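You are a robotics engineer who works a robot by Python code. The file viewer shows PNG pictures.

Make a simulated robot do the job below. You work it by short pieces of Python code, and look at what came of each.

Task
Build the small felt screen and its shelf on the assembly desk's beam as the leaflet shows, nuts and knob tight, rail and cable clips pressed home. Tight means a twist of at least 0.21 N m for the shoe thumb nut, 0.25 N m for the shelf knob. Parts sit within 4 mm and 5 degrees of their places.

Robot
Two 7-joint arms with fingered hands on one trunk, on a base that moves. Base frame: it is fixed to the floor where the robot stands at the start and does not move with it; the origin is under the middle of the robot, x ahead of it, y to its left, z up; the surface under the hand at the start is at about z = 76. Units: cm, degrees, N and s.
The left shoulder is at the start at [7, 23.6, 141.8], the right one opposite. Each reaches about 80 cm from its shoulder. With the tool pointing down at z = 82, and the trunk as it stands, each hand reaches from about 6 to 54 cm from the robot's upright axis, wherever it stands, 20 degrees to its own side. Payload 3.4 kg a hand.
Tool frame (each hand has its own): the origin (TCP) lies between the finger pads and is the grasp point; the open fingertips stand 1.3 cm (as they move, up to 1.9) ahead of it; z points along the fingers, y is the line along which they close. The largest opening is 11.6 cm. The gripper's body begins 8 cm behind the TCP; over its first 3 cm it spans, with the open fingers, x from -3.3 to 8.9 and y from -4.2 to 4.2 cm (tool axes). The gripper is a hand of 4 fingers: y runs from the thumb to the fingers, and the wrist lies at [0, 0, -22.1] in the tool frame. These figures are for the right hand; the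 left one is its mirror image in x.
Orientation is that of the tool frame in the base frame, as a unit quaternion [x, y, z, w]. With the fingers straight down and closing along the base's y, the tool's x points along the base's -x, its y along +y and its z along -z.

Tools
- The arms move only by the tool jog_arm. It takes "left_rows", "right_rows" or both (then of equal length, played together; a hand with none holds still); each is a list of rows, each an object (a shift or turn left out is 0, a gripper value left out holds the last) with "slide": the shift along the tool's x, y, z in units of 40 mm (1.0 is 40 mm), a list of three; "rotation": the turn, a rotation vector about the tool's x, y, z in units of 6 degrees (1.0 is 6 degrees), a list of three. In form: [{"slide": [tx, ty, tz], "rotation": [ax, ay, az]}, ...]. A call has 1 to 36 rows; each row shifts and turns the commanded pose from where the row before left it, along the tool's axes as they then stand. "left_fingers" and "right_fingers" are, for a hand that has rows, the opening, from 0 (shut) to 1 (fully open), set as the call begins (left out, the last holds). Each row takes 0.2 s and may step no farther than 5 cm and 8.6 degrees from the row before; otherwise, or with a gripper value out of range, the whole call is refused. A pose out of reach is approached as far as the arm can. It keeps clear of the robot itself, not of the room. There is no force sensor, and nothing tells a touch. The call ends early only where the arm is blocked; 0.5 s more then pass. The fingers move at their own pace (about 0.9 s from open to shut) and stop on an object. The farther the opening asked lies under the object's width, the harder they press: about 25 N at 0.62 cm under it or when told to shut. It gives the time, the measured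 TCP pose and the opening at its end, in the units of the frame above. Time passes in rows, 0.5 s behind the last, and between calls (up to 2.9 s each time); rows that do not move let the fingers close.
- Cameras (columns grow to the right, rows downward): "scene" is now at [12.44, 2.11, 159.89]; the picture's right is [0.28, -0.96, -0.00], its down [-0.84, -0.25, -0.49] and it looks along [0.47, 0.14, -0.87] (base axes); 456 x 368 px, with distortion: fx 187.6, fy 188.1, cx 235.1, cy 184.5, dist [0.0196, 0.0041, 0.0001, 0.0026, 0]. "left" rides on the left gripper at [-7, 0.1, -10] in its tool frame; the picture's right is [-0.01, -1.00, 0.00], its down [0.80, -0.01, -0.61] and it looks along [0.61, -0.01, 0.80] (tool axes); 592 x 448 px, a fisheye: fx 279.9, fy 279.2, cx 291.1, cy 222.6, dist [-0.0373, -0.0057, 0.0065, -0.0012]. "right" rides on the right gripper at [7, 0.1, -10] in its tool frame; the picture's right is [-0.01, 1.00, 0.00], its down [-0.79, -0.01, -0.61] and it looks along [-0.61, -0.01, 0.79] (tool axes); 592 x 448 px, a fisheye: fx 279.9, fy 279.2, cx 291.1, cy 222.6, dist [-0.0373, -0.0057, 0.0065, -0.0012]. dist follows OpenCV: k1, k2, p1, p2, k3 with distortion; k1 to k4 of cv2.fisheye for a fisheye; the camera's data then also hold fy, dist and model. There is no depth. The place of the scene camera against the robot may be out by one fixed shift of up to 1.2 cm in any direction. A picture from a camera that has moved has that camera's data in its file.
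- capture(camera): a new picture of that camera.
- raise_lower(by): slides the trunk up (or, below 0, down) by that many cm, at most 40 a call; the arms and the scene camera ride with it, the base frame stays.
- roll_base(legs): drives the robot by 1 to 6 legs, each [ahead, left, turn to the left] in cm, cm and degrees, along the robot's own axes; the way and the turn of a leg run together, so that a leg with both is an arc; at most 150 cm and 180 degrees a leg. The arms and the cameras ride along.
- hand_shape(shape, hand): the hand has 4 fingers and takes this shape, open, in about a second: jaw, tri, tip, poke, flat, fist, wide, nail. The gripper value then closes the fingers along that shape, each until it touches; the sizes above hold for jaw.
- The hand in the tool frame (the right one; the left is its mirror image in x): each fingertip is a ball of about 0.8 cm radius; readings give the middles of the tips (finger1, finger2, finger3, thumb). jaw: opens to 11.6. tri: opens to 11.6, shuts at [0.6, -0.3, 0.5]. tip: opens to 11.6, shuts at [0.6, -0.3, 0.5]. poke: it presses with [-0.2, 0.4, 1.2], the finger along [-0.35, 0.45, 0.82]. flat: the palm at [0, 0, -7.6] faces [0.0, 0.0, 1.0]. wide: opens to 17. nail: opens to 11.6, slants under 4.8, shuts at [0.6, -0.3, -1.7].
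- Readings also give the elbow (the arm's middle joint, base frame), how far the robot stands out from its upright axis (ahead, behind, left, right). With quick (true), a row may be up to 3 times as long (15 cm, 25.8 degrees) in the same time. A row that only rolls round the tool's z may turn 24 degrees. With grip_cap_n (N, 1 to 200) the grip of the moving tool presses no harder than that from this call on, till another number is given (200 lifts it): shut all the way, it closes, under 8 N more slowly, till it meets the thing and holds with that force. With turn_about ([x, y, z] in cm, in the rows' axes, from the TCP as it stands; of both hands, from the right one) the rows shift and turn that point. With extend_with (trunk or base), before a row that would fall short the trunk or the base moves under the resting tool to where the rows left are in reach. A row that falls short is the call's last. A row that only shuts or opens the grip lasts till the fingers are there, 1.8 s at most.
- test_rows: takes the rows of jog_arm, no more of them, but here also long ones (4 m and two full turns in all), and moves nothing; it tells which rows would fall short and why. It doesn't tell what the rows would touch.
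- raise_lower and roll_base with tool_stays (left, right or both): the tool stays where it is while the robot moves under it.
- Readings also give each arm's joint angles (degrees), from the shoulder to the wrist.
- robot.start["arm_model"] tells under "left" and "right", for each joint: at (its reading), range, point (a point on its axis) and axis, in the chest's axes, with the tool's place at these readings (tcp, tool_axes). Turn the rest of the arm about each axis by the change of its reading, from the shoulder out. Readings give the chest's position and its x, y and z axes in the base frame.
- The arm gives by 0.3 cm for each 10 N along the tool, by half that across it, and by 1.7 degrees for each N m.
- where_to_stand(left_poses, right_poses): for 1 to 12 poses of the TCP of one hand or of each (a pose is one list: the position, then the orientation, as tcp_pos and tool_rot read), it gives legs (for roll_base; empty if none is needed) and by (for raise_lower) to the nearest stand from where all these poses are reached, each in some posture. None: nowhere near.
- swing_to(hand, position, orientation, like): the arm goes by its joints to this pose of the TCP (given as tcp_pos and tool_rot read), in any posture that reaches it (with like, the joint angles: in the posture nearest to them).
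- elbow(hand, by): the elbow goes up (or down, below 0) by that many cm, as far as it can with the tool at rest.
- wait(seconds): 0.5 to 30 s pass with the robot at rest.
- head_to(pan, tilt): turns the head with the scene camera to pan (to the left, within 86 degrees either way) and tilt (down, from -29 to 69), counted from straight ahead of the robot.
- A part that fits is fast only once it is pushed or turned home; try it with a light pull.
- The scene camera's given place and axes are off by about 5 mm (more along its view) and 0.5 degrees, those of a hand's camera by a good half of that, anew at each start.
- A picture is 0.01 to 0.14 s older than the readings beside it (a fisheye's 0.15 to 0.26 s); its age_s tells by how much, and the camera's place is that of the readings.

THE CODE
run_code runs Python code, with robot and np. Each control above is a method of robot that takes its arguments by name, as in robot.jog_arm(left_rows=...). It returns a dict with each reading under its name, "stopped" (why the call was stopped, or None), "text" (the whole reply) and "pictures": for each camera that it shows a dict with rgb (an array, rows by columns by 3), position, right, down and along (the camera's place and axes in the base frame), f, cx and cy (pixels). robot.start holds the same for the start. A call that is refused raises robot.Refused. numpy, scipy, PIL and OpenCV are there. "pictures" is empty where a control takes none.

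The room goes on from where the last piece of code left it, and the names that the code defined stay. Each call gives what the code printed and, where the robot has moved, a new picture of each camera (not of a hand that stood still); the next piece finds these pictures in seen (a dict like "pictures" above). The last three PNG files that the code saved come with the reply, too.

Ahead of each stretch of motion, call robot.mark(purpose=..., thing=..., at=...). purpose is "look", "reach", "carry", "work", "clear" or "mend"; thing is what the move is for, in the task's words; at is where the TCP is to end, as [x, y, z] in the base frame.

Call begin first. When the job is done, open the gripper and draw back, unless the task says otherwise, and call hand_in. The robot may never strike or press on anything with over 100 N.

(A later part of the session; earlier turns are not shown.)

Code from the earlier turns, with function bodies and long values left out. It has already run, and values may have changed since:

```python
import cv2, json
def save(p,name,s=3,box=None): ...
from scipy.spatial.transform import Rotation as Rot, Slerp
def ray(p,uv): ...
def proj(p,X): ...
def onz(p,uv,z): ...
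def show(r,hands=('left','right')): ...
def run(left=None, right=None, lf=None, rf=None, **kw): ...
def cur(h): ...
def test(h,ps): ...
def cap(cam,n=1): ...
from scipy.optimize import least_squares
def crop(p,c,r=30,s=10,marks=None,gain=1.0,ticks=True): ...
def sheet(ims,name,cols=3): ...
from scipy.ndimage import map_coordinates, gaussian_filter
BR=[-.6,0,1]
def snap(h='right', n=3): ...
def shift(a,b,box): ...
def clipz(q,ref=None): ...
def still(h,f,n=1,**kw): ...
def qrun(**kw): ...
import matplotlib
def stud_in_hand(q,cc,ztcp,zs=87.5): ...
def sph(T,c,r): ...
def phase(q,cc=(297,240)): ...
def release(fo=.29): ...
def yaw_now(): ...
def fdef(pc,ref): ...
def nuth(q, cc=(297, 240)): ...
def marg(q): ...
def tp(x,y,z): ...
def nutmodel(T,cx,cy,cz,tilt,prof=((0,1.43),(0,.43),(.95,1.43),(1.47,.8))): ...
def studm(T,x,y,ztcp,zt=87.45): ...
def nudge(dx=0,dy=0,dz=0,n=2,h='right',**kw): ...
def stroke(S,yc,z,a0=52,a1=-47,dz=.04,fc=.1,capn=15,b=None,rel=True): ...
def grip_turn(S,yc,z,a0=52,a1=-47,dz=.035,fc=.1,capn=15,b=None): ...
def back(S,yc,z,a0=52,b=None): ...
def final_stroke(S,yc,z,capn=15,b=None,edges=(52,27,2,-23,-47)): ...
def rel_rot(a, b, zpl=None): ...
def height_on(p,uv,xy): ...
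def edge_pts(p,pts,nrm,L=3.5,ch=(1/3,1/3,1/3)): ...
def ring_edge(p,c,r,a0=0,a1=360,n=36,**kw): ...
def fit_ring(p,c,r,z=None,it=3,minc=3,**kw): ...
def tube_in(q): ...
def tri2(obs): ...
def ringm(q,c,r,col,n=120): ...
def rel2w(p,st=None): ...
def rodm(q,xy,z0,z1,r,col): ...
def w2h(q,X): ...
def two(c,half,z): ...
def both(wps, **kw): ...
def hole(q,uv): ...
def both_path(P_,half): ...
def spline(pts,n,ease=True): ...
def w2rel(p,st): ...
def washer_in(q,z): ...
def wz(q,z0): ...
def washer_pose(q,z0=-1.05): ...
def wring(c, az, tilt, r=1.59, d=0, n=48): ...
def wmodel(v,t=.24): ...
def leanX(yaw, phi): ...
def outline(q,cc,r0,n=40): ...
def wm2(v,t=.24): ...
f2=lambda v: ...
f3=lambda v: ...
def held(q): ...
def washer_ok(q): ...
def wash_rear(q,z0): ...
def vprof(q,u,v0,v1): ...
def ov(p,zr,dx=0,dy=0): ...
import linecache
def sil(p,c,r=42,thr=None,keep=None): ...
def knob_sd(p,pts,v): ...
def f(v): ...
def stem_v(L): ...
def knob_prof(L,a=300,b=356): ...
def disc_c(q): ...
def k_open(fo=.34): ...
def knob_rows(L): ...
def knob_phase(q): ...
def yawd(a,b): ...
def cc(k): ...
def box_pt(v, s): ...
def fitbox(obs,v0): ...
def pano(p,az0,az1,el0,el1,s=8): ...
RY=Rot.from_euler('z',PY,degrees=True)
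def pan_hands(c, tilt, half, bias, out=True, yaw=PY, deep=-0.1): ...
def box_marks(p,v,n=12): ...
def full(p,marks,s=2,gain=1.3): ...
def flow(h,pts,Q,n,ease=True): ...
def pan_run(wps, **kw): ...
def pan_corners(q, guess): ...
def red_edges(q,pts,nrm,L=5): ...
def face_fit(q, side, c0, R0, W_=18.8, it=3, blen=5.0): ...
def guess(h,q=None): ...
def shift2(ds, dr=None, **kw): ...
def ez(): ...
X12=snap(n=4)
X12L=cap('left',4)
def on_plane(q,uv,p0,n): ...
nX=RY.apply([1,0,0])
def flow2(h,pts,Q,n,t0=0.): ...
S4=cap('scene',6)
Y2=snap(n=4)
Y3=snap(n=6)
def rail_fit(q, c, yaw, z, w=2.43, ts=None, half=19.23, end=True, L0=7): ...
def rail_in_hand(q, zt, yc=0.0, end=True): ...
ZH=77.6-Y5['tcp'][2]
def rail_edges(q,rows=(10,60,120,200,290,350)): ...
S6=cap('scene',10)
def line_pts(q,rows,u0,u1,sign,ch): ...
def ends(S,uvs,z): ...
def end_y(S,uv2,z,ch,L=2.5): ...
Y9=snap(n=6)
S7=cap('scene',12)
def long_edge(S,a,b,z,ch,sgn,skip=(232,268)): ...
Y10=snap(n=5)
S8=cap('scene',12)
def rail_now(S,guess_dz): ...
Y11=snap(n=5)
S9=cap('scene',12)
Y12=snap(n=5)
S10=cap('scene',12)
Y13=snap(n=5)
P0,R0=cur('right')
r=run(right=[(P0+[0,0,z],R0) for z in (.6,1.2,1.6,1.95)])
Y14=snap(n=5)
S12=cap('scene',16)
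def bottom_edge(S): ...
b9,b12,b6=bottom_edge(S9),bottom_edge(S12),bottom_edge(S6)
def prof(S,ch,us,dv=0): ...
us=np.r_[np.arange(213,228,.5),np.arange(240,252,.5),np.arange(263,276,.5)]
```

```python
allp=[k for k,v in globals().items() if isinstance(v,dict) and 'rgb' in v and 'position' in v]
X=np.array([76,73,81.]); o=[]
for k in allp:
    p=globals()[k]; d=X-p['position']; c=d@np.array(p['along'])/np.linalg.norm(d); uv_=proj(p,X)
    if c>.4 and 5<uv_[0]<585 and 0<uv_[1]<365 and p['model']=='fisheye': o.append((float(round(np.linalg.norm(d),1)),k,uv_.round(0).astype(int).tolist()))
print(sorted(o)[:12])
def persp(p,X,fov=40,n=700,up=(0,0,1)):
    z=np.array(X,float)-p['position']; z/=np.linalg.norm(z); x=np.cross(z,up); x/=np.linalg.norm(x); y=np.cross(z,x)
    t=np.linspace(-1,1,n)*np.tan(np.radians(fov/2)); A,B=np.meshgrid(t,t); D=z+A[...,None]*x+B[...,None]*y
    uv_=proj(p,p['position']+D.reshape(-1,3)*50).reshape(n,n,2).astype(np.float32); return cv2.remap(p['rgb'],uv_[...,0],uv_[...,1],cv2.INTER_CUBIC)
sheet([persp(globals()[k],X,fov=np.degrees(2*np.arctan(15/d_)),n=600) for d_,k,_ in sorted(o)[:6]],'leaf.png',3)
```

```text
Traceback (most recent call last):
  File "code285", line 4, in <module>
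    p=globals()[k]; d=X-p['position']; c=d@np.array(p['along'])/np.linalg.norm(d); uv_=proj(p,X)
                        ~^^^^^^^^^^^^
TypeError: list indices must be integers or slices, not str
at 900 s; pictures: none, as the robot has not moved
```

```python
def find_views(X,n=12):
    G=dict(globals()); o=[]
    for k,p in G.items():
        if isinstance(p,dict) and 'rgb' in p and 'position' in p and len(k)>1 and p['model']=='fisheye':
            d=np.array(X)-p['position']; c=d@np.array(p['along'])/np.linalg.norm(d); uv_=proj(p,X)
            if c>.4 and 5<uv_[0]<585 and 0<uv_[1]<365: o.append((float(round(np.linalg.norm(d),1)),k,uv_.round(0).astype(int).tolist()))
    return sorted(o)[:n]
def persp(p,X,fov=40,n=700,up=(0,0,1)):
    z=np.array(X,float)-p['position']; z/=np.linalg.norm(z); x=np.cross(z,up); x/=np.linalg.norm(x); y=np.cross(z,x)
    t=np.linspace(-1,1,n)*np.tan(np.radians(fov/2)); A,B=np.meshgrid(t,t); D=z+A[...,None]*x+B[...,None]*y
    uv_=proj(p,p['position']+D.reshape(-1,3)*50).reshape(n,n,2).astype(np.float32); return cv2.remap(p['rgb'],uv_[...,0],uv_[...,1],cv2.INTER_CUBIC)
XL=[76,70,81.]; vw=find_views(XL); print(vw)
sheet([persp(globals()[k_],XL,fov=np.degrees(2*np.arctan(17/d_)),n=600) for d_,k_,_ in vw[:6]],'leaf.png',3)
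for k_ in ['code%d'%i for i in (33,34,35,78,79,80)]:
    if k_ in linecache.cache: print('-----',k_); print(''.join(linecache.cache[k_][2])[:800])
```

```text
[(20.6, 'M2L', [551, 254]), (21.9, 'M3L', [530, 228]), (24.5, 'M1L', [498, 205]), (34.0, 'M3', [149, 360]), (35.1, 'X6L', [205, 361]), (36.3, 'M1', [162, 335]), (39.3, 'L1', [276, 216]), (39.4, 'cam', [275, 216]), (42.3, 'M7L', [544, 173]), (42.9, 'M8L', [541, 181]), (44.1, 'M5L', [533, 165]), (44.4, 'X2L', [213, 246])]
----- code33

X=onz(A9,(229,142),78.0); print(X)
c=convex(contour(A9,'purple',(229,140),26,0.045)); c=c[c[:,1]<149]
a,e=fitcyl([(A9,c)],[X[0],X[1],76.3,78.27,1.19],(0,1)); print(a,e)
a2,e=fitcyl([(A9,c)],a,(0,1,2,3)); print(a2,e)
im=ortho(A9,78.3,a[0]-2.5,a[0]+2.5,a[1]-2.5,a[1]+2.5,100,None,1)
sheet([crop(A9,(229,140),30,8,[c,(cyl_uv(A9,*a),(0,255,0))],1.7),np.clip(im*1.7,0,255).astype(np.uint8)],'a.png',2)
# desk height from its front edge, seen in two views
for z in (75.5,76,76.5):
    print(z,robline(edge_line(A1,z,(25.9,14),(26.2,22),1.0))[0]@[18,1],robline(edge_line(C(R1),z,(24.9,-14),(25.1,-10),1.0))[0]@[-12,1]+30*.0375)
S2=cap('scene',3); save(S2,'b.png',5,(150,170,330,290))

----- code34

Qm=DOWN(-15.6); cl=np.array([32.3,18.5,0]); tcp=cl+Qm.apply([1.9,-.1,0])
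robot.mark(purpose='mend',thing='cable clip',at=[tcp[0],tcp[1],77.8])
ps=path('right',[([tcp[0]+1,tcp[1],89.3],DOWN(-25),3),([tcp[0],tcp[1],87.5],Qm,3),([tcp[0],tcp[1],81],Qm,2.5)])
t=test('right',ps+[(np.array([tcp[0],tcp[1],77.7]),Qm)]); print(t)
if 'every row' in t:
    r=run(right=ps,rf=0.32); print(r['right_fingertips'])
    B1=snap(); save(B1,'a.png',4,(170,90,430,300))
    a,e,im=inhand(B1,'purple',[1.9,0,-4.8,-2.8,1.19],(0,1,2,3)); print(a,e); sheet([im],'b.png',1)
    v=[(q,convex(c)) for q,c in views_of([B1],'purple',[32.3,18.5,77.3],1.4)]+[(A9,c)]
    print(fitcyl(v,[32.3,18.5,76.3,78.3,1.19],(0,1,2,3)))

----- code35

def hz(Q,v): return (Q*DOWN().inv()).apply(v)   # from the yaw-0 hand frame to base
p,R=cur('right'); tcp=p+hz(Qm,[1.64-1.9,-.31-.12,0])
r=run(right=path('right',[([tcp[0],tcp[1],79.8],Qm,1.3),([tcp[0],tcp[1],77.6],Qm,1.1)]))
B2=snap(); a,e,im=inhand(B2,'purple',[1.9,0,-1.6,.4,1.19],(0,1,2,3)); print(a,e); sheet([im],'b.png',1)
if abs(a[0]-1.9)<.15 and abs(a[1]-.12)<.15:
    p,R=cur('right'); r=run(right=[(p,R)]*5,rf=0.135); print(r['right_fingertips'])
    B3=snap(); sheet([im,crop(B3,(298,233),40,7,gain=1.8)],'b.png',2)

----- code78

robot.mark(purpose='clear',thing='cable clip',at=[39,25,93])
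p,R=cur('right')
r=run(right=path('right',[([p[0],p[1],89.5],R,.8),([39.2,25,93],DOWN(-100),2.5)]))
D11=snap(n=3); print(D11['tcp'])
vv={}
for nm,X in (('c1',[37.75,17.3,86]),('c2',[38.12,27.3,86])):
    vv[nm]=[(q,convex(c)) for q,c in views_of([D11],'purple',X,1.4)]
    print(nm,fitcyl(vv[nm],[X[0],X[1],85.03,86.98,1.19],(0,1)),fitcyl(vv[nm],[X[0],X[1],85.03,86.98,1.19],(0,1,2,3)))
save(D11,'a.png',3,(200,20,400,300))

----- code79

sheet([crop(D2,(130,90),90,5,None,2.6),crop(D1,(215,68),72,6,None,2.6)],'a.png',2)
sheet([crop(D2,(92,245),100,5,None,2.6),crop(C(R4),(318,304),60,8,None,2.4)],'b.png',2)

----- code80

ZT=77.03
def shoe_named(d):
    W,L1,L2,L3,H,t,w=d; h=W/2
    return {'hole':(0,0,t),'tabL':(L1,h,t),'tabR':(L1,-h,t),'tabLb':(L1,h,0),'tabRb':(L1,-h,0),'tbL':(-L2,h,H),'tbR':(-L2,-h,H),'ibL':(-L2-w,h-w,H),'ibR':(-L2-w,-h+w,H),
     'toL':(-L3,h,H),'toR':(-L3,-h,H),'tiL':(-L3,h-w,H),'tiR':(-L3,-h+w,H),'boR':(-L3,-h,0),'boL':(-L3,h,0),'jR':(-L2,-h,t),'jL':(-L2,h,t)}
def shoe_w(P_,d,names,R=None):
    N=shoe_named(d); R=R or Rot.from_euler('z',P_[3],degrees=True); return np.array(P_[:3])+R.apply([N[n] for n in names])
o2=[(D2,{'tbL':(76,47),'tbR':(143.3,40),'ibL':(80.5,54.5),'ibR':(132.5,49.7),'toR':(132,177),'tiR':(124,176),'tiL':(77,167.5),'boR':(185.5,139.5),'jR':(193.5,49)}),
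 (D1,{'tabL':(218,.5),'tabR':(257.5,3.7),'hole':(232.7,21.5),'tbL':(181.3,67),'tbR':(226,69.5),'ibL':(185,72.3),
at 900 s; pictures: leaf.png
```

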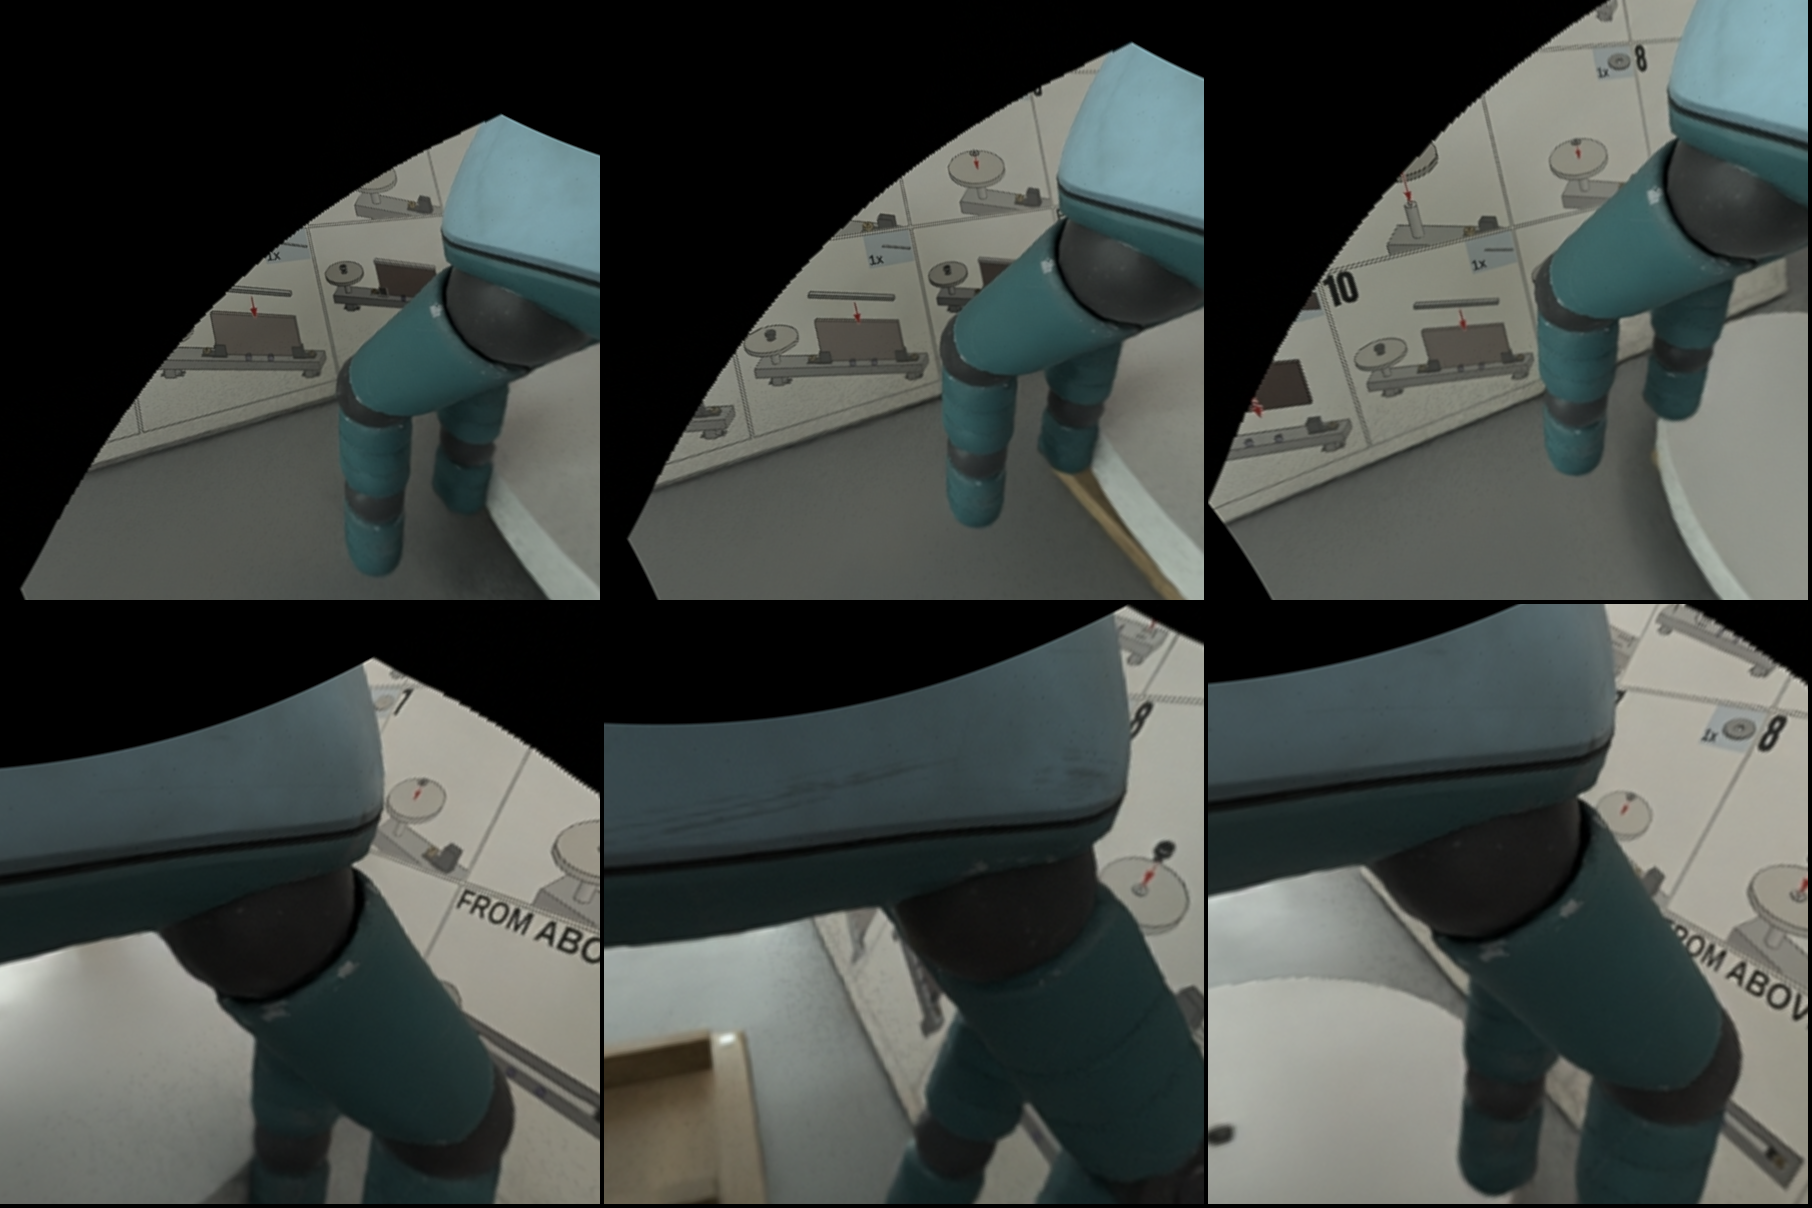

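```python
def hand_move(a,b):
    # shift of the hand between two pictures from the scene below (depth from the known surfaces)
    A=cv2.cvtColor(a['rgb'],cv2.COLOR_RGB2GRAY);B=cv2.cvtColor(b['rgb'],cv2.COLOR_RGB2GRAY)
    cl_=cv2.createCLAHE(3,(6,6)); A=cl_.apply(A);B=cl_.apply(B)
    m=np.zeros_like(A); cv2.circle(m,(291,222),283,255,-1); m[365:]=0; m[142:,108:500]=0; m[:,262:345]=0
    p0=cv2.goodFeaturesToTrack(A,400,.01,5,mask=m); p1,st,er=cv2.calcOpticalFlowPyrLK(A,B,p0,None,winSize=(15,15),maxLevel=2)
    pb,s2,_=cv2.calcOpticalFlowPyrLK(B,A,p1,None,winSize=(15,15),maxLevel=2); k=(st[:,0]==1)&(np.linalg.norm(pb-p0,axis=2)[:,0]<.2)
    d0=np.atleast_2d(ray(a,p0[k,0])); d1=np.atleast_2d(ray(a,p1[k,0])); C_=a['position']
    t=(76.8-C_[2])/np.minimum(d0[:,2],-1e-3); X=C_+d0*t[:,None]; desk=(X[:,0]>27)&(X[:,0]<94)&(X[:,1]>-34)
    tb=(85-C_[2])/np.minimum(d0[:,2],-1e-3); Xb=C_+d0*tb[:,None]; beam=(Xb[:,0]>35.5)&(Xb[:,0]<46)&(Xb[:,1]>-8)
    t=np.where(beam,tb,np.where(desk,t,np.minimum(-C_[2]/np.minimum(d0[:,2],-1e-3),150))); X=d0*t[:,None]; ok=(X[:,0]+C_[0]<94)
    def f(v):
        d=Rot.from_rotvec(np.radians(v[:3])).inv().apply(X-v[3:]); d/=np.linalg.norm(d,axis=1)[:,None]; return ((d-d1)*280)[ok].ravel()
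    return least_squares(f,np.zeros(6),loss='cauchy',f_scale=.15).x.round(2)
for nm,q in (('Y9',Y9),('Y10',Y10),('Y11',Y11),('Y12',Y12),('Y13',Y13)): print(nm,hand_move(Y14,q),(q['tcp']-Y14['tcp']).round(2))
robot.mark(purpose='work',thing='rail',at=[40.95,22.0,104.55])
PR=[]; z0=cur('right')[0][2]
for i in range(7):
    P0,R0=cur('right'); r=qrun(right=[(P0+[0,0,-.15],R0)]); q=snap(n=5); PR.append(q); e_=np.array(rail_edges(q))
    print(round(P0[2]-.15-z0,2),'read',round(q['tcp'][2]-Y14['tcp'][2],2),'pic',hand_move(Y14,q),'w',(e_[:3,1]-e_[:3,0]).mean().round(2))
```

```text
Y9 [ 0.23 -0.07  0.16 -0.08 -0.05  1.2 ] [-0.1  -0.03  0.95]
Y10 [ 0.08  0.02  0.05 -0.03 -0.02  0.21] [-0.   -0.04 -0.05]
Y11 [-0.05 -0.05 -0.04 -0.1   0.12 -0.27] [-0.    0.04 -0.4 ]
Y12 [-0.04 -0.12 -0.08 -0.07  0.12 -0.3 ] [-0.01  0.04 -0.55]
Y13 [-0.03 -0.53 -0.04 -0.26  0.1  -0.42] [ 0.02  0.16 -0.69]
-0.15 read -0.16 pic [ 0.07  0.    0.   -0.   -0.03  0.05] w 70.67
-0.3 read -0.29 pic [ 0.06 -0.01 -0.02  0.   -0.02 -0.07] w 70.7
-0.45 read -0.44 pic [-0.   -0.02 -0.03 -0.01  0.02 -0.18] w 70.8
-0.6 read -0.55 pic [-0.03 -0.06 -0.03 -0.06  0.06 -0.26] w 70.8
-0.75 read -0.63 pic [-0.05 -0.06 -0.04 -0.05  0.07 -0.27] w 70.73
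-0.9 read -0.55 pic [-0.05 -0.09 -0.05 -0.04  0.07 -0.27] w 70.87
-1.05 read -0.57 pic [-0.05 -0.16 -0.05 -0.09  0.08 -0.29] w 71.03
at 903 s; pictures: scene, right
```

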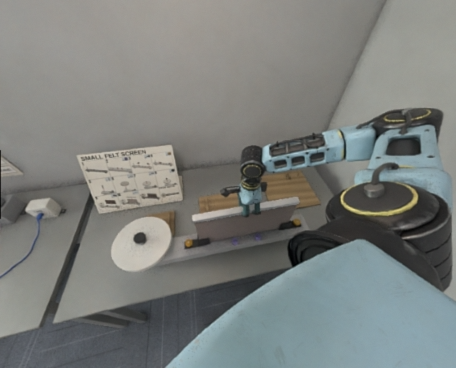

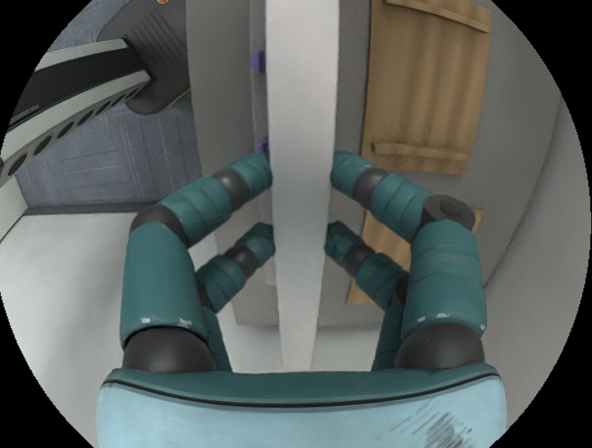

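```python
S13=cap('scene',16)
P0,R0=cur('right'); print(P0)
r=run(right=[(np.r_[P0[:2],z],R0) for z in (104.7,105.0,105.3,105.6,105.95)])
Y15=snap(n=5); S14=cap('scene',16); print(hand_move(Y14,Y15),'load',round((105.95-hand_move(Y14,Y15)[5]-104.955)*33,1),rail_edges(Y15))
for nm,S in (('S13',S13),('S14',S14)):
    st=np.mean([shift(S6,S,b)[0] for b in ((110,215,180,275),(182,238,200,252),(228,240,264,256),(284,214,303,230))],0)
    print(nm,st.round(2)); print(' G ',prof(S,(0,1,0),us,st[1]+st[0]*.17).round(0).astype(int)); print(' RG',prof(S,(1,-1,0),us,st[1]+st[0]*.17).round(1))
sheet([crop(S13,(245,220),60,7,gain=1.3),crop(S14,(245,220),60,7,gain=1.3)],'y15.png',2)
```

```text
[ 40.87  22.05 104.21]
right at [ 40.95  21.98 105.92] err [ 0.08 -0.07 -0.03] roterr [-0.08 -0.08 -0.26] w 2.16 q [55.6, 85.1, -81.2, 124.5, 72.4, -70.8, 71.1]
[ 0.17 -0.06  0.06 -0.05 -0.11  0.8 ] load 6.4 [[265.6, 338.6], [265.6, 337.5], [268.1, 335.0], [271.5, 329.5], [277.3, 319.9], [281.8, 312.5]]
S13 [ 0.01 -0.12]
 G  [76 76 76 76 76 75 75 74 73 71 68 65 62 61 62 64 67 70 73 75 77 79 81 83 85]
 RG [6.7 6.7 6.7 6.6 6.5 6.4 6.3 6.1 5.7 5.3 4.7 3.9 3.2 2.4 1.8 1.3 1.  0.9 0.8 0.8 0.8 0.8 0.8 0.8 0.8]
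S14 [0.04 0.12]
 G  [76 76 76 76 76 76 75 74 73 71 69 68 69 70 71 73 74 75 76 78 79 80 82 83 84]
 RG [6.7 6.7 6.7 6.6 6.5 6.3 5.9 5.4 4.8 4.1 3.2 2.3 1.6 1.1 0.7 0.5 0.4 0.3 0.4 0.4 0.4 0.5 0.6 0.6 0.6]
at 905 s; pictures: scene, right, y15.png
```

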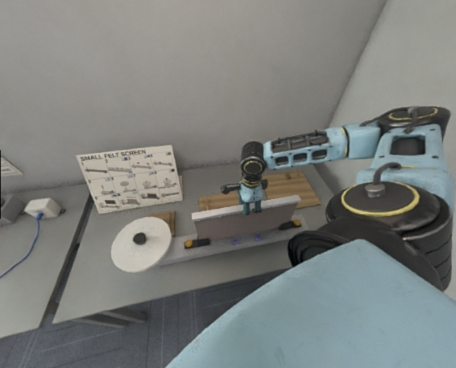

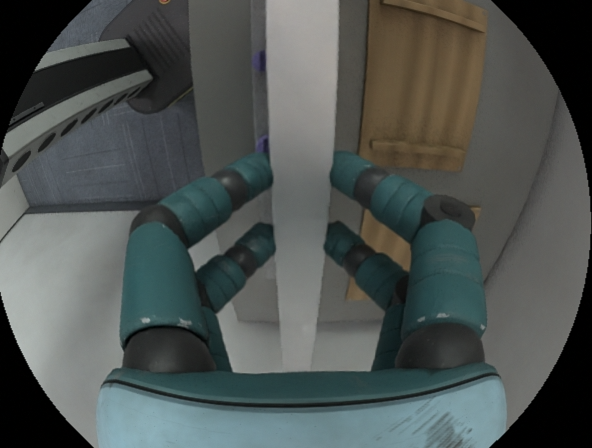

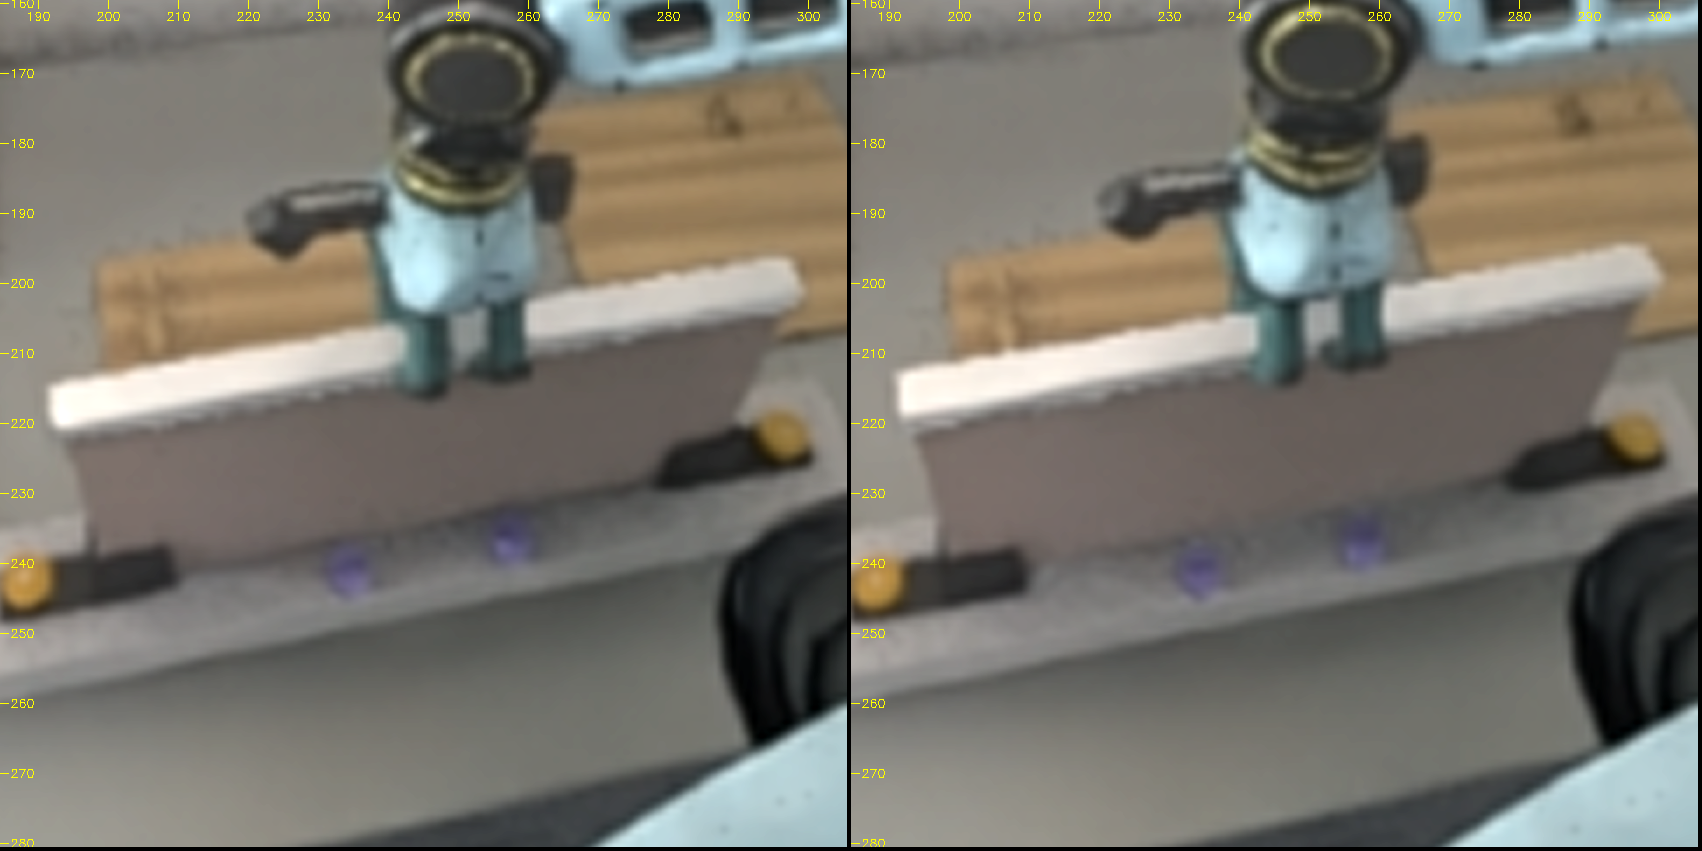

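```python
P0,R0=cur('right')
robot.mark(purpose='work',thing='rail',at=[40.95,22.0,104.6])
r=run(right=[(np.r_[P0[:2],z],R0) for z in (105.5,105.0,104.6,104.2,103.9,103.9)])
Y16=snap(n=3); print(hand_move(Y14,Y16))
robot.mark(purpose='clear',thing='rail',at=[33,8,112])
r=run(right=[(np.r_[P0[:2],z],R0) for z in (104.3,104.6)])
r=still('right',.38); f=np.array(r['right_fingertips']); print(f.tolist())
Y17=snap(n=5); S15=cap('scene',16); print(hand_move(Y14,Y17),rail_edges(Y17),rail_in_hand(Y17,ZH+.15,end=False)[0])
for nm,S in (('S15',S15),):
    st=np.mean([shift(S6,S,b)[0] for b in ((110,215,180,275),(182,238,200,252),(228,240,264,256),(284,214,303,230))],0)
    print(nm,st.round(2)); print(' G ',prof(S,(0,1,0),us,st[1]+st[0]*.17).round(0).astype(int)); print(' RG',prof(S,(1,-1,0),us,st[1]+st[0]*.17).round(1))
print(rail_now(S15,-1.5))
```

```text
right at [ 40.87  22.1  104.64] err [-0.    0.05  0.74] roterr [-0.16 -0.32 -0.18] w 2.17 q [54.1, 83.7, -81.9, 122.8, 70.6, -69.2, 71.5]
[-0.1  -0.22 -0.09 -0.14  0.16 -0.31]
right at [ 41.06  22.14 104.63] err [0.19 0.09 0.03] roterr [-0.16 -0.16 -0.26] w 2.17 q [54.2, 84.0, -81.6, 123.1, 71.1, -69.5, 71.3]
[[1.91, 2.99, 0.41], [-1.92, 2.99, 0.42], [-1.91, -3.06, 0.41], [1.76, -3.03, 0.45]]
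[-0.01  0.01  0.01 -0.06  0.08 -0.33] [[262.3, 335.7], [262.5, 334.3], [265.3, 332.5], [268.7, 327.0], [275.0, 318.3], [279.5, 311.6]] (array([-0.01,  2.16, -0.52,  2.41]), 48, np.float64(0.17))
S15 [0.03 0.02]
 G  [76 76 76 76 76 75 75 74 73 71 68 65 62 61 62 64 67 70 73 75 77 78 80 82 84]
 RG [6.8 6.8 6.8 6.7 6.6 6.4 6.2 6.  5.7 5.2 4.6 4.  3.2 2.4 1.7 1.1 0.7 0.5 0.5 0.5 0.6 0.6 0.6 0.7 0.8]
('far', (np.float64(42.8), np.float64(-2.21)), 'near', (np.float64(40.39), np.float64(-2.0)), array([42.34, 42.5 ]), array([40.72,  3.81]))
at 908 s; pictures: scene, right
```

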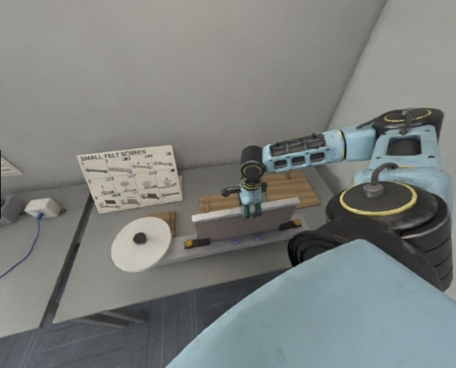

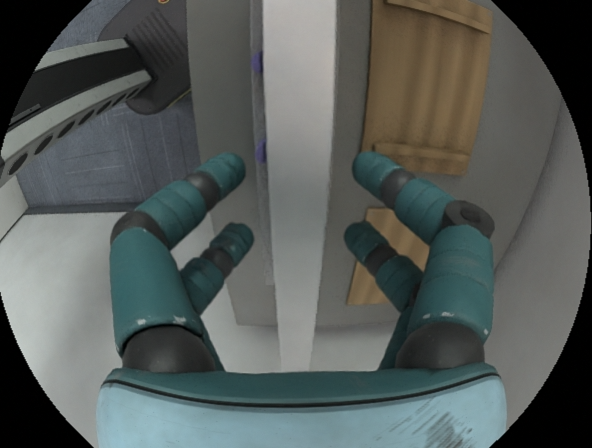

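```python
print(S4['position'])
def pair(S,uvL,uvR_,z):
    X=onz(S,[uvL,uvR_],z); return X.mean(0).round(2),np.linalg.norm(X[0]-X[1]).round(2)
def ycen(S,c,r=4):
    im=S['rgb'].astype(float); y0,x0=int(round(c[1])),int(round(c[0])); Y,X=np.mgrid[y0-r-1:y0+r+2,x0-r-1:x0+r+2]; w=np.clip(im[Y,X,0]-im[Y,X,2]-8,0,None)*(np.hypot(X-c[0],Y-c[1])<r+.8); return np.array([(w*X).sum(),(w*Y).sum()])/w.sum()
a_,b_=ycen(S4,(178.8,210.5)),ycen(S4,(294.3,212)); print(a_,b_,pair(S4,a_,b_,86.8))
def vedge(S,pts,L=2.5,ch=(1,-1,0)):
    return edge_pts(S,np.array(pts,float),[(1,0)]*len(pts),L=L,ch=ch)[:,:2]
for z_,in ((100,),(96,),(93,)):
    c_=np.array([40.4,22.9]); eL=proj(S4,[c_[0]+.7,c_[1]+18.93,z_]); eR=proj(S4,[c_[0]-.7,c_[1]-18.93,z_]); print(z_,eL.round(1),eR.round(1))
sheet([crop(S4,(188,200),22,14,gain=1.5),crop(S4,(286,201),22,14,gain=1.5),crop(Y2,(65,300),42,7,gain=2),crop(Y3,(50,335),42,7,gain=2)],'cen.png',2)
```

```text
[  2.52  24.76 154.25]
[178.79 210.32] [294.27 211.85] (array([41.09, 23.28, 86.8 ]), np.float64(47.26))
100 [183.9 193.4] [291.6 194.4]
96 [186.2 199.7] [289.  200.6]
93 [187.8 204. ] [287.2 205. ]
at 908 s; pictures: cen.png
```

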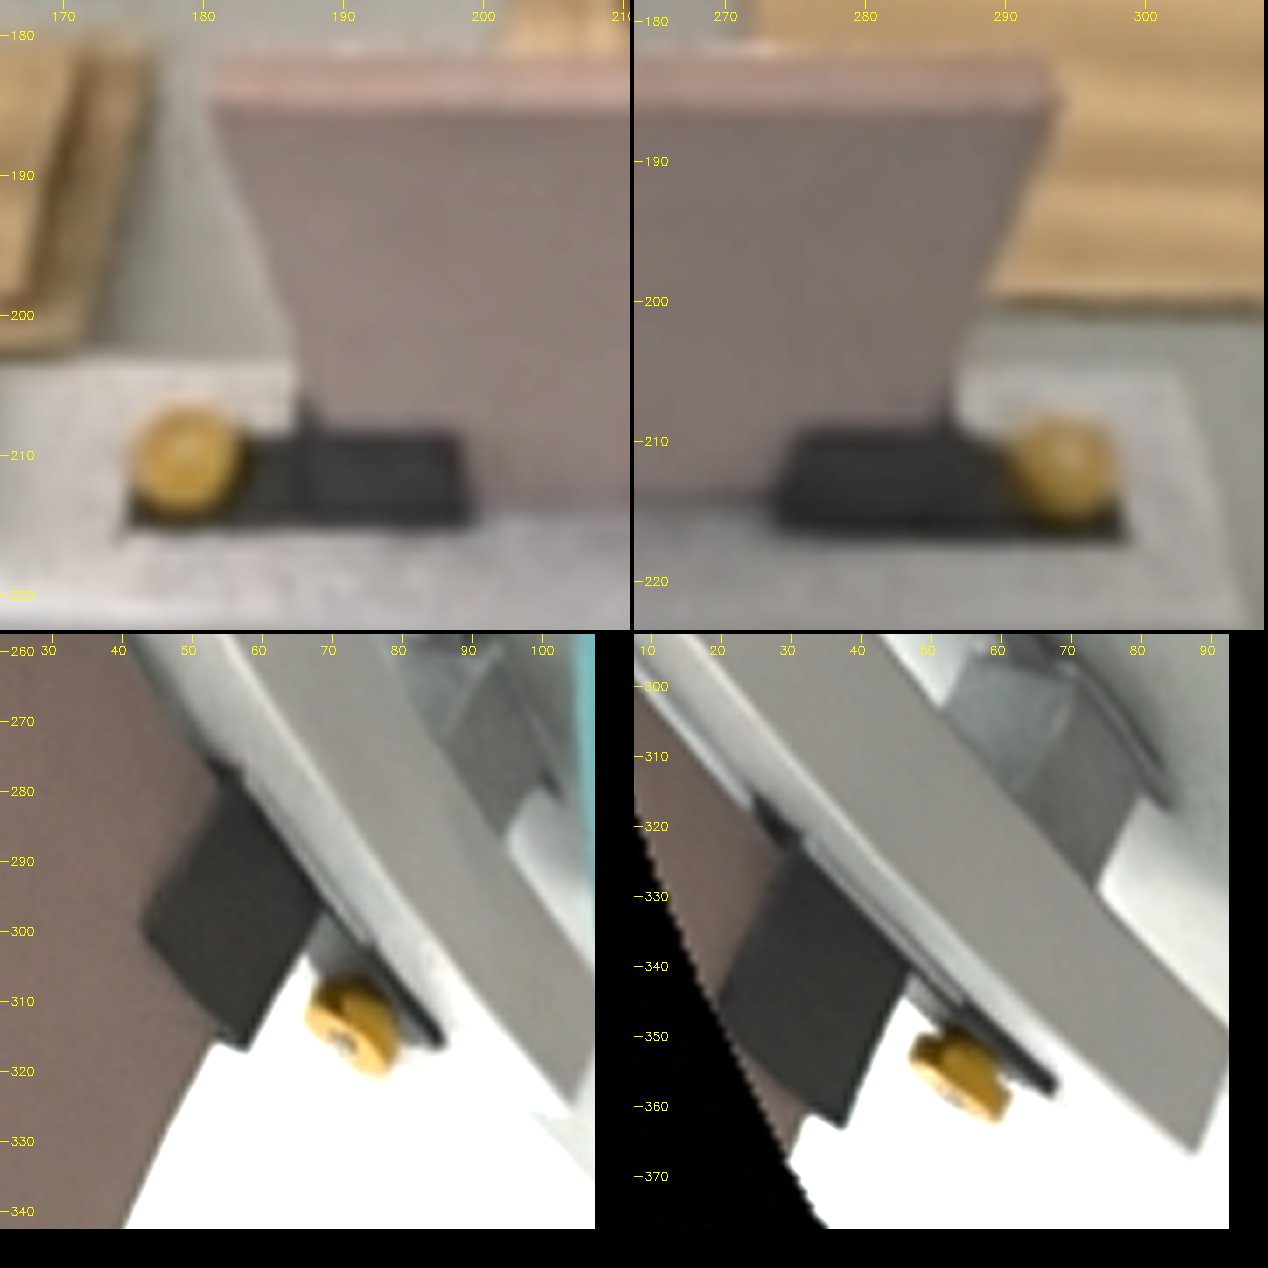

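```python
ax=RY.apply([0,1,0])
# right end from behind
for q,cor,edge in ((Y2,(57.7,317.2),[(52.6,317),(47,328),(41,340.5)]),(Y3,(37.8,363.5),[(32.2,362),(30,367)])):
    E=edge_pts(q,np.array(edge,float),[(.9,.43)]*len(edge),L=2)[:,:2]
    w=on_plane(q,cor,[41.62,2.5,0],nX)[0]; Pn=on_plane(q,E,[41.0,2.5,0],nX); print('corner',w.round(2),'panel edge past the back wall (outer)',((Pn-w)@ax).round(2),Pn[:,2].round(1))
# both ends at insertion and after pressing, from the hand cameras
for nm,q,side,cor,ed in (('X12 R',X12,-1,(112.3,187.2),[(115,176),(125,174.6)]),('X12 L',X12L,1,(473.7,181),[(470,171.7),(460,170.6)])):
    w=onz(q,cor,90.3); E=edge_pts(q,np.array(ed,float),[(0,1)]*2,L=2.5)[:,:2]; Pn=on_plane(q,E,w+nX*.33,nX); print(nm,'gap',(-side*(Pn-w)@ax).round(2))
# scene, after letting go
def hedge(S,pts,sgn,ch,L=2.2):
    g=gaussian_filter(S['rgb'].astype(float)@np.array(ch),.5); t=np.arange(-L,L,.05); o=[]
    for u_,v_ in pts:
        d=sgn*np.gradient(map_coordinates(g,[v_+0*t,u_+t],order=3)); o.append((u_+t[np.argmax(d)],v_))
    return np.array(o)
vs=np.arange(190,203); EL=hedge(S4,np.c_[np.interp(vs,[186,204],[180.7,187.2]),vs],-1,(0,1,0)); ER=hedge(S4,np.c_[np.interp(vs,[186,204],[294,287]),vs],1,(0,1,0))
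fx=[40.2,23.3,0]
yl=on_plane(S4,EL,fx,nX)@ax; yr=on_plane(S4,ER,fx,nX)@ax; print('panel ends',np.median(yl).round(2),np.median(yr).round(2),'centre',((np.median(yl)+np.median(yr))/2).round(2))
vs=np.arange(209.5,214,.5); BL=hedge(S4,np.c_[np.interp(vs,[209,215],[198.5,199.5]),vs],1,(0,1,0)); BR=hedge(S4,np.c_[np.interp(vs,[209,215],[274.7,273.3]),vs],-1,(0,1,0))
yl=on_plane(S4,BL,[39.65,23.3,0],nX)@ax; yr=on_plane(S4,BR,[39.65,23.3,0],nX)@ax; print('shoes open ends',np.median(yl).round(2),np.median(yr).round(2),'centre',((np.median(yl)+np.median(yr))/2).round(2),'nuts',(np.array([41.09,23.28,0])@ax).round(2))
```

```text
Traceback (most recent call last):
  File "code291", line 4, in <module>
    E=edge_pts(q,np.array(edge,float),[(.9,.43)]*len(edge),L=2)[:,:2]
      ~~~~~~~~^^^^^^^^^^^^^^^^^^^^^^^^^^^^^^^^^^^^^^^^^^^^^^^^^
  File "code154", line 7, in edge_pts
    v=map_coordinates(g,[a[1]+t*n[1],a[0]+t*n[0]],order=3); d=np.abs(np.gradient(v)); i=np.argmax(d); o.append([*(a+t[i]*n),d[i]*10,t[i]])
                                                                                                                    ~~~~^~
TypeError: can't multiply sequence by non-int of type 'numpy.float64'
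at 908 s; pictures: none, as the robot has not moved
```

```python
for q,cor,edge in ((Y2,(57.7,317.2),[(52.6,317),(47,328),(41,340.5)]),(Y3,(37.8,363.5),[(32.2,362),(30,367)])):
    E=edge_pts(q,np.array(edge,float),np.array([(.9,.43)]*len(edge)),L=2)[:,:2]
    w=on_plane(q,cor,[41.62,2.5,0],nX)[0]; Pn=on_plane(q,E,[41.0,2.5,0],nX); print('corner',w.round(2),'panel edge past the back wall (outer)',((Pn-w)@ax).round(2),Pn[:,2].round(1))
for nm,q,side,cor,ed in (('X12 R',X12,-1,(112.3,187.2),[(115,176),(125,174.6)]),('X12 L',X12L,1,(473.7,181),[(470,171.7),(460,170.6)])):
    w=onz(q,cor,90.3); E=edge_pts(q,np.array(ed,float),np.array([(0,1.)]*2),L=2.5)[:,:2]; Pn=on_plane(q,E,w+nX*.33,nX); print(nm,'gap',(-side*(Pn-w)@ax).round(2))
def hedge(S,pts,sgn,ch,L=2.2):
    g=gaussian_filter(S['rgb'].astype(float)@np.array(ch),.5); t=np.arange(-L,L,.05); o=[]
    for u_,v_ in pts:
        d=sgn*np.gradient(map_coordinates(g,[v_+0*t,u_+t],order=3)); o.append((u_+t[np.argmax(d)],v_))
    return np.array(o)
vs=np.arange(190,203); EL=hedge(S4,np.c_[np.interp(vs,[186,204],[180.7,187.2]),vs],-1,(0,1,0)); ER=hedge(S4,np.c_[np.interp(vs,[186,204],[294,287]),vs],1,(0,1,0))
fx=[40.2,23.3,0]
yl=on_plane(S4,EL,fx,nX)@ax; yr=on_plane(S4,ER,fx,nX)@ax; print('panel ends',np.median(yl).round(2),np.median(yr).round(2),'centre',((np.median(yl)+np.median(yr))/2).round(2))
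vs=np.arange(209.5,214,.5); BL=hedge(S4,np.c_[np.interp(vs,[209,215],[198.5,199.5]),vs],1,(0,1,0)); BR=hedge(S4,np.c_[np.interp(vs,[209,215],[274.7,273.3]),vs],-1,(0,1,0))
yl=on_plane(S4,BL,[39.65,23.3,0],nX)@ax; yr=on_plane(S4,BR,[39.65,23.3,0],nX)@ax; print('shoes open ends',np.median(yl).round(2),np.median(yr).round(2),'centre',((np.median(yl)+np.median(yr))/2).round(2),'nuts',(np.array([41.09,23.28,0])@ax).round(2))
sheet([crop(S15,(197,238),14,20,gain=1.7),crop(S15,(288,222),14,20,gain=1.7)],'cen2.png',2)
```

```text
corner [41.62  2.38 90.34] panel edge past the back wall (outer) [0.54 0.64 0.59] [90.9 93.3 95.9]
corner [41.61  2.15 90.12] panel edge past the back wall (outer) [0.75 0.76] [90.5 91.5]
X12 R gap [0.38 0.39]
X12 L gap [0.28 0.15]
panel ends 43.31 5.76 centre 24.53
shoes open ends 39.58 9.78 centre 24.68 nuts 24.7
at 908 s; pictures: cen2.png
```

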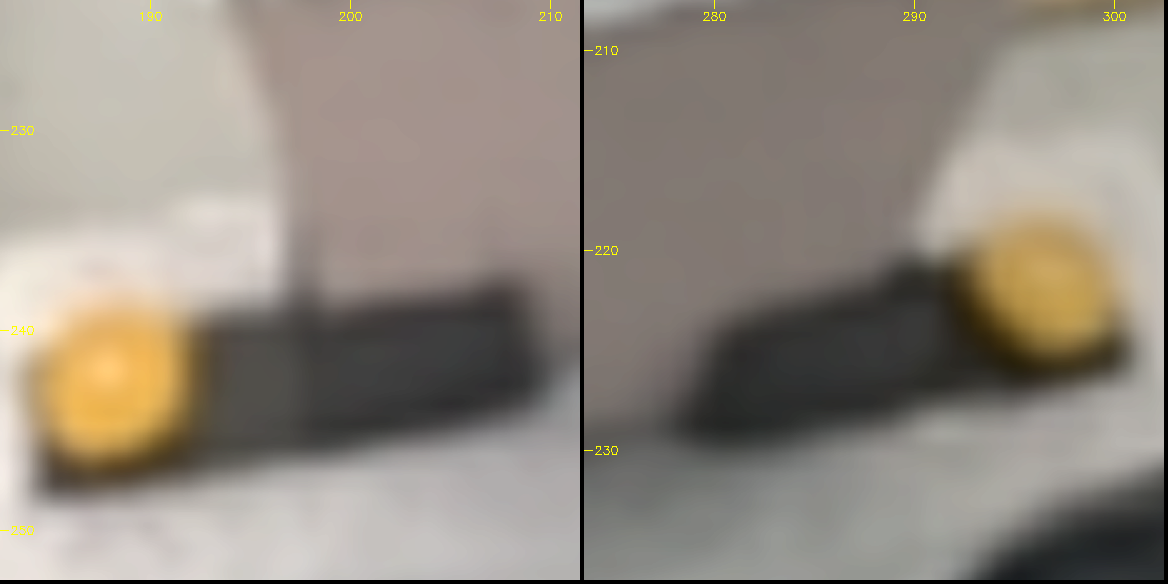

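```python
P0,R0=cur('right')
P_=spline([P0,P0+[0,0,3.5],[39,12,111],[32,-10,112]],12); ps=[(p_,R0) for p_ in P_]; print(P_[:5].round(1))
assert 'every row' in test('right',ps)
robot.mark(purpose='clear',thing='rail',at=[32,-10,112])
r=run(right=ps,rf=.8); show(r)
S16=cap('scene',16); save(S16,'fin.png',6,(100,180,320,290))
st=np.mean([shift(S6,S16,b)[0] for b in ((110,215,180,275),(182,238,200,252),(228,240,264,256),(284,214,303,230))],0); print(st,rail_now(S16,-1.5))
print(' RG',prof(S16,(1,-1,0),us,st[1]+st[0]*.17).round(1))
```

```text
[[ 40.9  22.1 106.8]
 [ 40.8  21.9 108.5]
 [ 40.5  19.9 109.6]
 [ 39.8  15.8 110.5]
 [ 38.9  11.5 111. ]]
12 every row is in reach
right at [ 32.14  -9.99 112.04] err [0.14 0.01 0.04] roterr [-0.   -0.16 -0.18] w 9.28 q [61.8, 139.7, -97.8, 116.6, 99.2, -57.2, 1.6]
t 911.2 stopped None
left [11.96, 91.75, 110.68] [0.516, 0.856, 0.0, -0.002] w 5.22 q [45.0, 80.8, -56.2, 104.8, 80.7, -81.4, 22.6] elbow [-17.62, 85.94, 137.69]
right [32.14, -9.99, 112.04] [0.714, 0.701, 0.001, 0.001] w 9.28 q [61.8, 139.7, -97.8, 116.6, 99.2, -57.2, 1.6] elbow [6.1, -7.54, 150.05]
base [-5.42, 35.26, 28.0] chest [-5.32, 35.45, 141.47]
[-0.08 -0.06] ('far', (np.float64(42.85), np.float64(-2.1)), 'near', (np.float64(40.1), np.float64(-3.58)), array([42.34, 42.52]), array([40.69,  4.01]))
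 RG [6.7 6.6 6.7 6.7 6.7 6.5 6.2 6.  5.7 5.3 4.7 4.  3.2 2.5 1.8 1.3 1.  0.9 0.8 0.9 1.  1.1 1.2 1.3 1.4]
at 911 s; pictures: scene, right, fin.png
```

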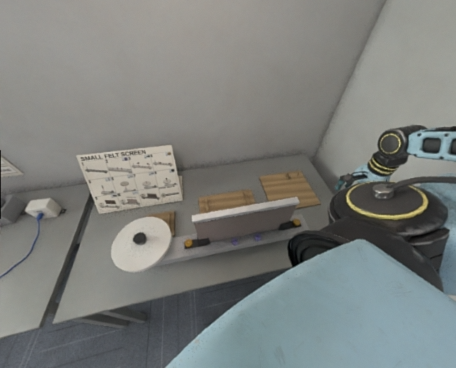

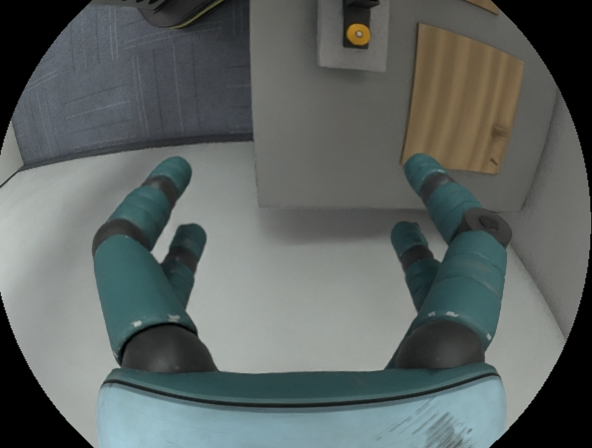

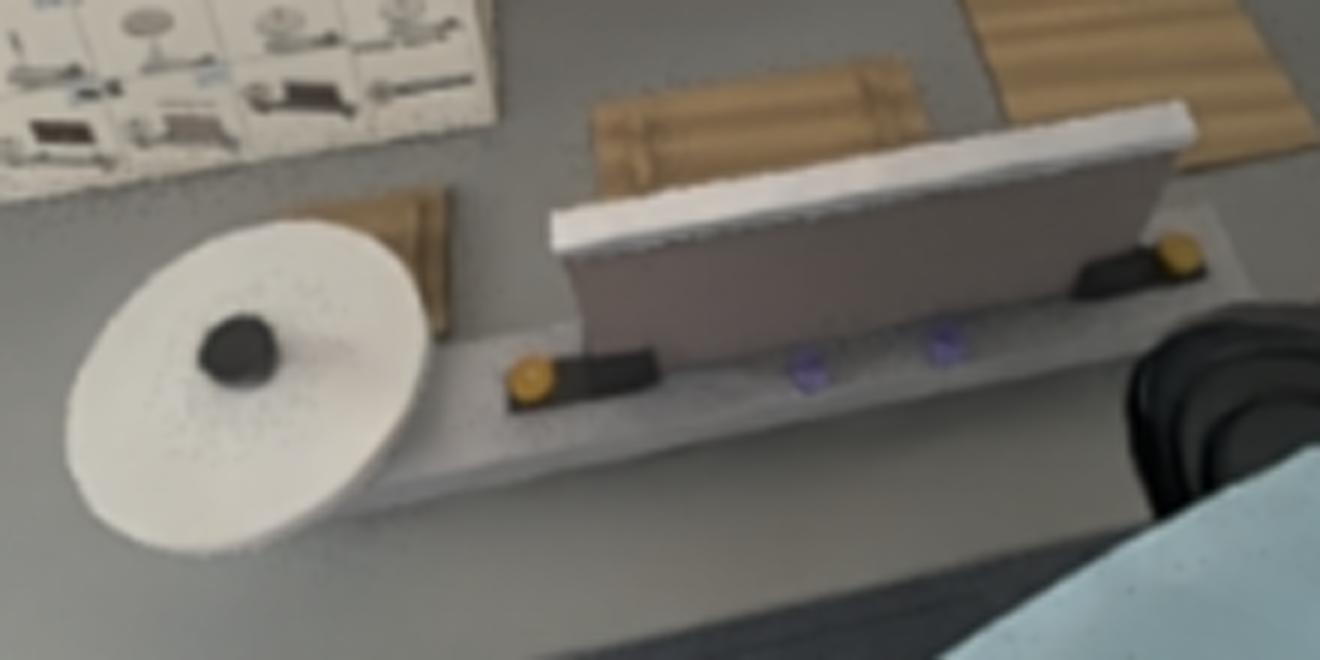

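```python
for nm in ['A3','A4','A5','A6','A7','B14','B15','B16','B17','B18','B19','B20','B21','B22']:
    q=globals()[nm]; print(nm,q['tcp'], clipz(q) if nm[0]=='B' else '')
for nm in ['D6','D7','D8','D9','D10','D11']:
    q=globals()[nm]
    if isinstance(q,dict): print(nm,q['tcp'])
print(find_views([37.75,17.3,86],14)); print(find_views([38.12,27.25,86],14))
ims=[]
for nm in ['B15','B16','B17','B18','B20','B22']:
    q=globals()[nm]; im=crop(q,(296,222),45,6,gain=1.8); cv2.putText(im,nm,(200,520),0,.8,(0,255,255),2); ims.append(im)
sheet(ims,'clipB.png',3)
ims=[]
for nm,X in (('B23',[37.75,17.3,86]),('D6',[37.75,17.3,86]),('D11',[37.75,17.3,86]),('D6',[38.12,27.25,86]),('D8',[38.12,27.25,86]),('D11',[38.12,27.25,86])):
    q=globals()[nm]; im=crop(q,proj(q,X),34,8,gain=1.8); cv2.putText(im,nm,(200,520),0,.8,(0,255,255),2); ims.append(im)
sheet(ims,'clipD.png',3)
```

```text
A3 [37.75 19.45 87.45] 
A4 [37.72 19.42 86.93] 
A5 [37.72 19.52 86.72] 
A6 [37.76 19.48 87.03] 
A7 [37.76 19.44 87.4 ] 
B14 [36.26 18.05 87.51] (array([-0.85,  0.53]), array([-1.06, -4.04]))
B15 [36.26 18.11 87.13] (array([0., 0.]), array([0., 0.]))
B16 [36.25 18.1  87.02] (array([-1.64,  1.13]), array([1.16, 4.  ]))
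B17 [36.11 18.17 86.82] (array([-2.76,  3.32]), array([2. , 6.7]))
B18 [36.24 18.08 87.25] (array([ 3.49, -2.31]), array([1.9 , 0.31]))
B19 [36.2  18.18 86.9 ] (array([0.17, 0.65]), array([1.32, 3.29]))
B20 [36.23 18.09 86.72] (array([-0.92,  1.48]), array([1.76, 4.25]))
B21 [36.18 18.19 86.85] (array([-2.44,  0.73]), array([0.21, 3.34]))
B22 [36.25 18.03 87.15] (array([ 2.3 , -5.38]), array([ 1.15, -2.21]))
D6 [38.44 28.95 87.42]
D7 [38.47 28.93 86.66]
D8 [38.41 28.9  86.9 ]
D9 [38.37 29.02 89.69]
D10 [38.43 29.27 88.49]
D11 [39.23 25.03 93.  ]
[(13.8, 'B20', [292, 229]), (13.9, 'B21', [290, 228]), (14.0, 'B16', [293, 225]), (14.0, 'B17', [291, 229]), (14.0, 'B19', [291, 227]), (14.1, 'A5', [295, 238]), (14.1, 'B15', [293, 224]), (14.1, 'B22', [295, 224]), (14.2, 'A4', [295, 234]), (14.2, 'B10c', [291, 227]), (14.2, 'B18', [295, 223]), (14.3, 'A6', [295, 234]), (14.3, 'A6c', [297, 234]), (14.3, 'B10', [288, 227])]
[(10.7, 'A5', [308, 25]), (11.0, 'A4', [308, 23]), (11.0, 'A6c', [311, 24]), (11.1, 'A6', [307, 25]), (11.4, 'A7', [306, 24]), (11.5, 'A3', [307, 25]), (13.3, 'A8', [304, 27]), (13.3, 'A9', [304, 27]), (13.6, 'D7', [297, 235]), (13.8, 'D8', [298, 232]), (14.2, 'D6', [297, 228]), (14.4, 'B17', [487, 241]), (14.4, 'B20', [489, 239]), (14.5, 'B19', [487, 237])]
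at 911 s; pictures: clipB.png, clipD.png
```

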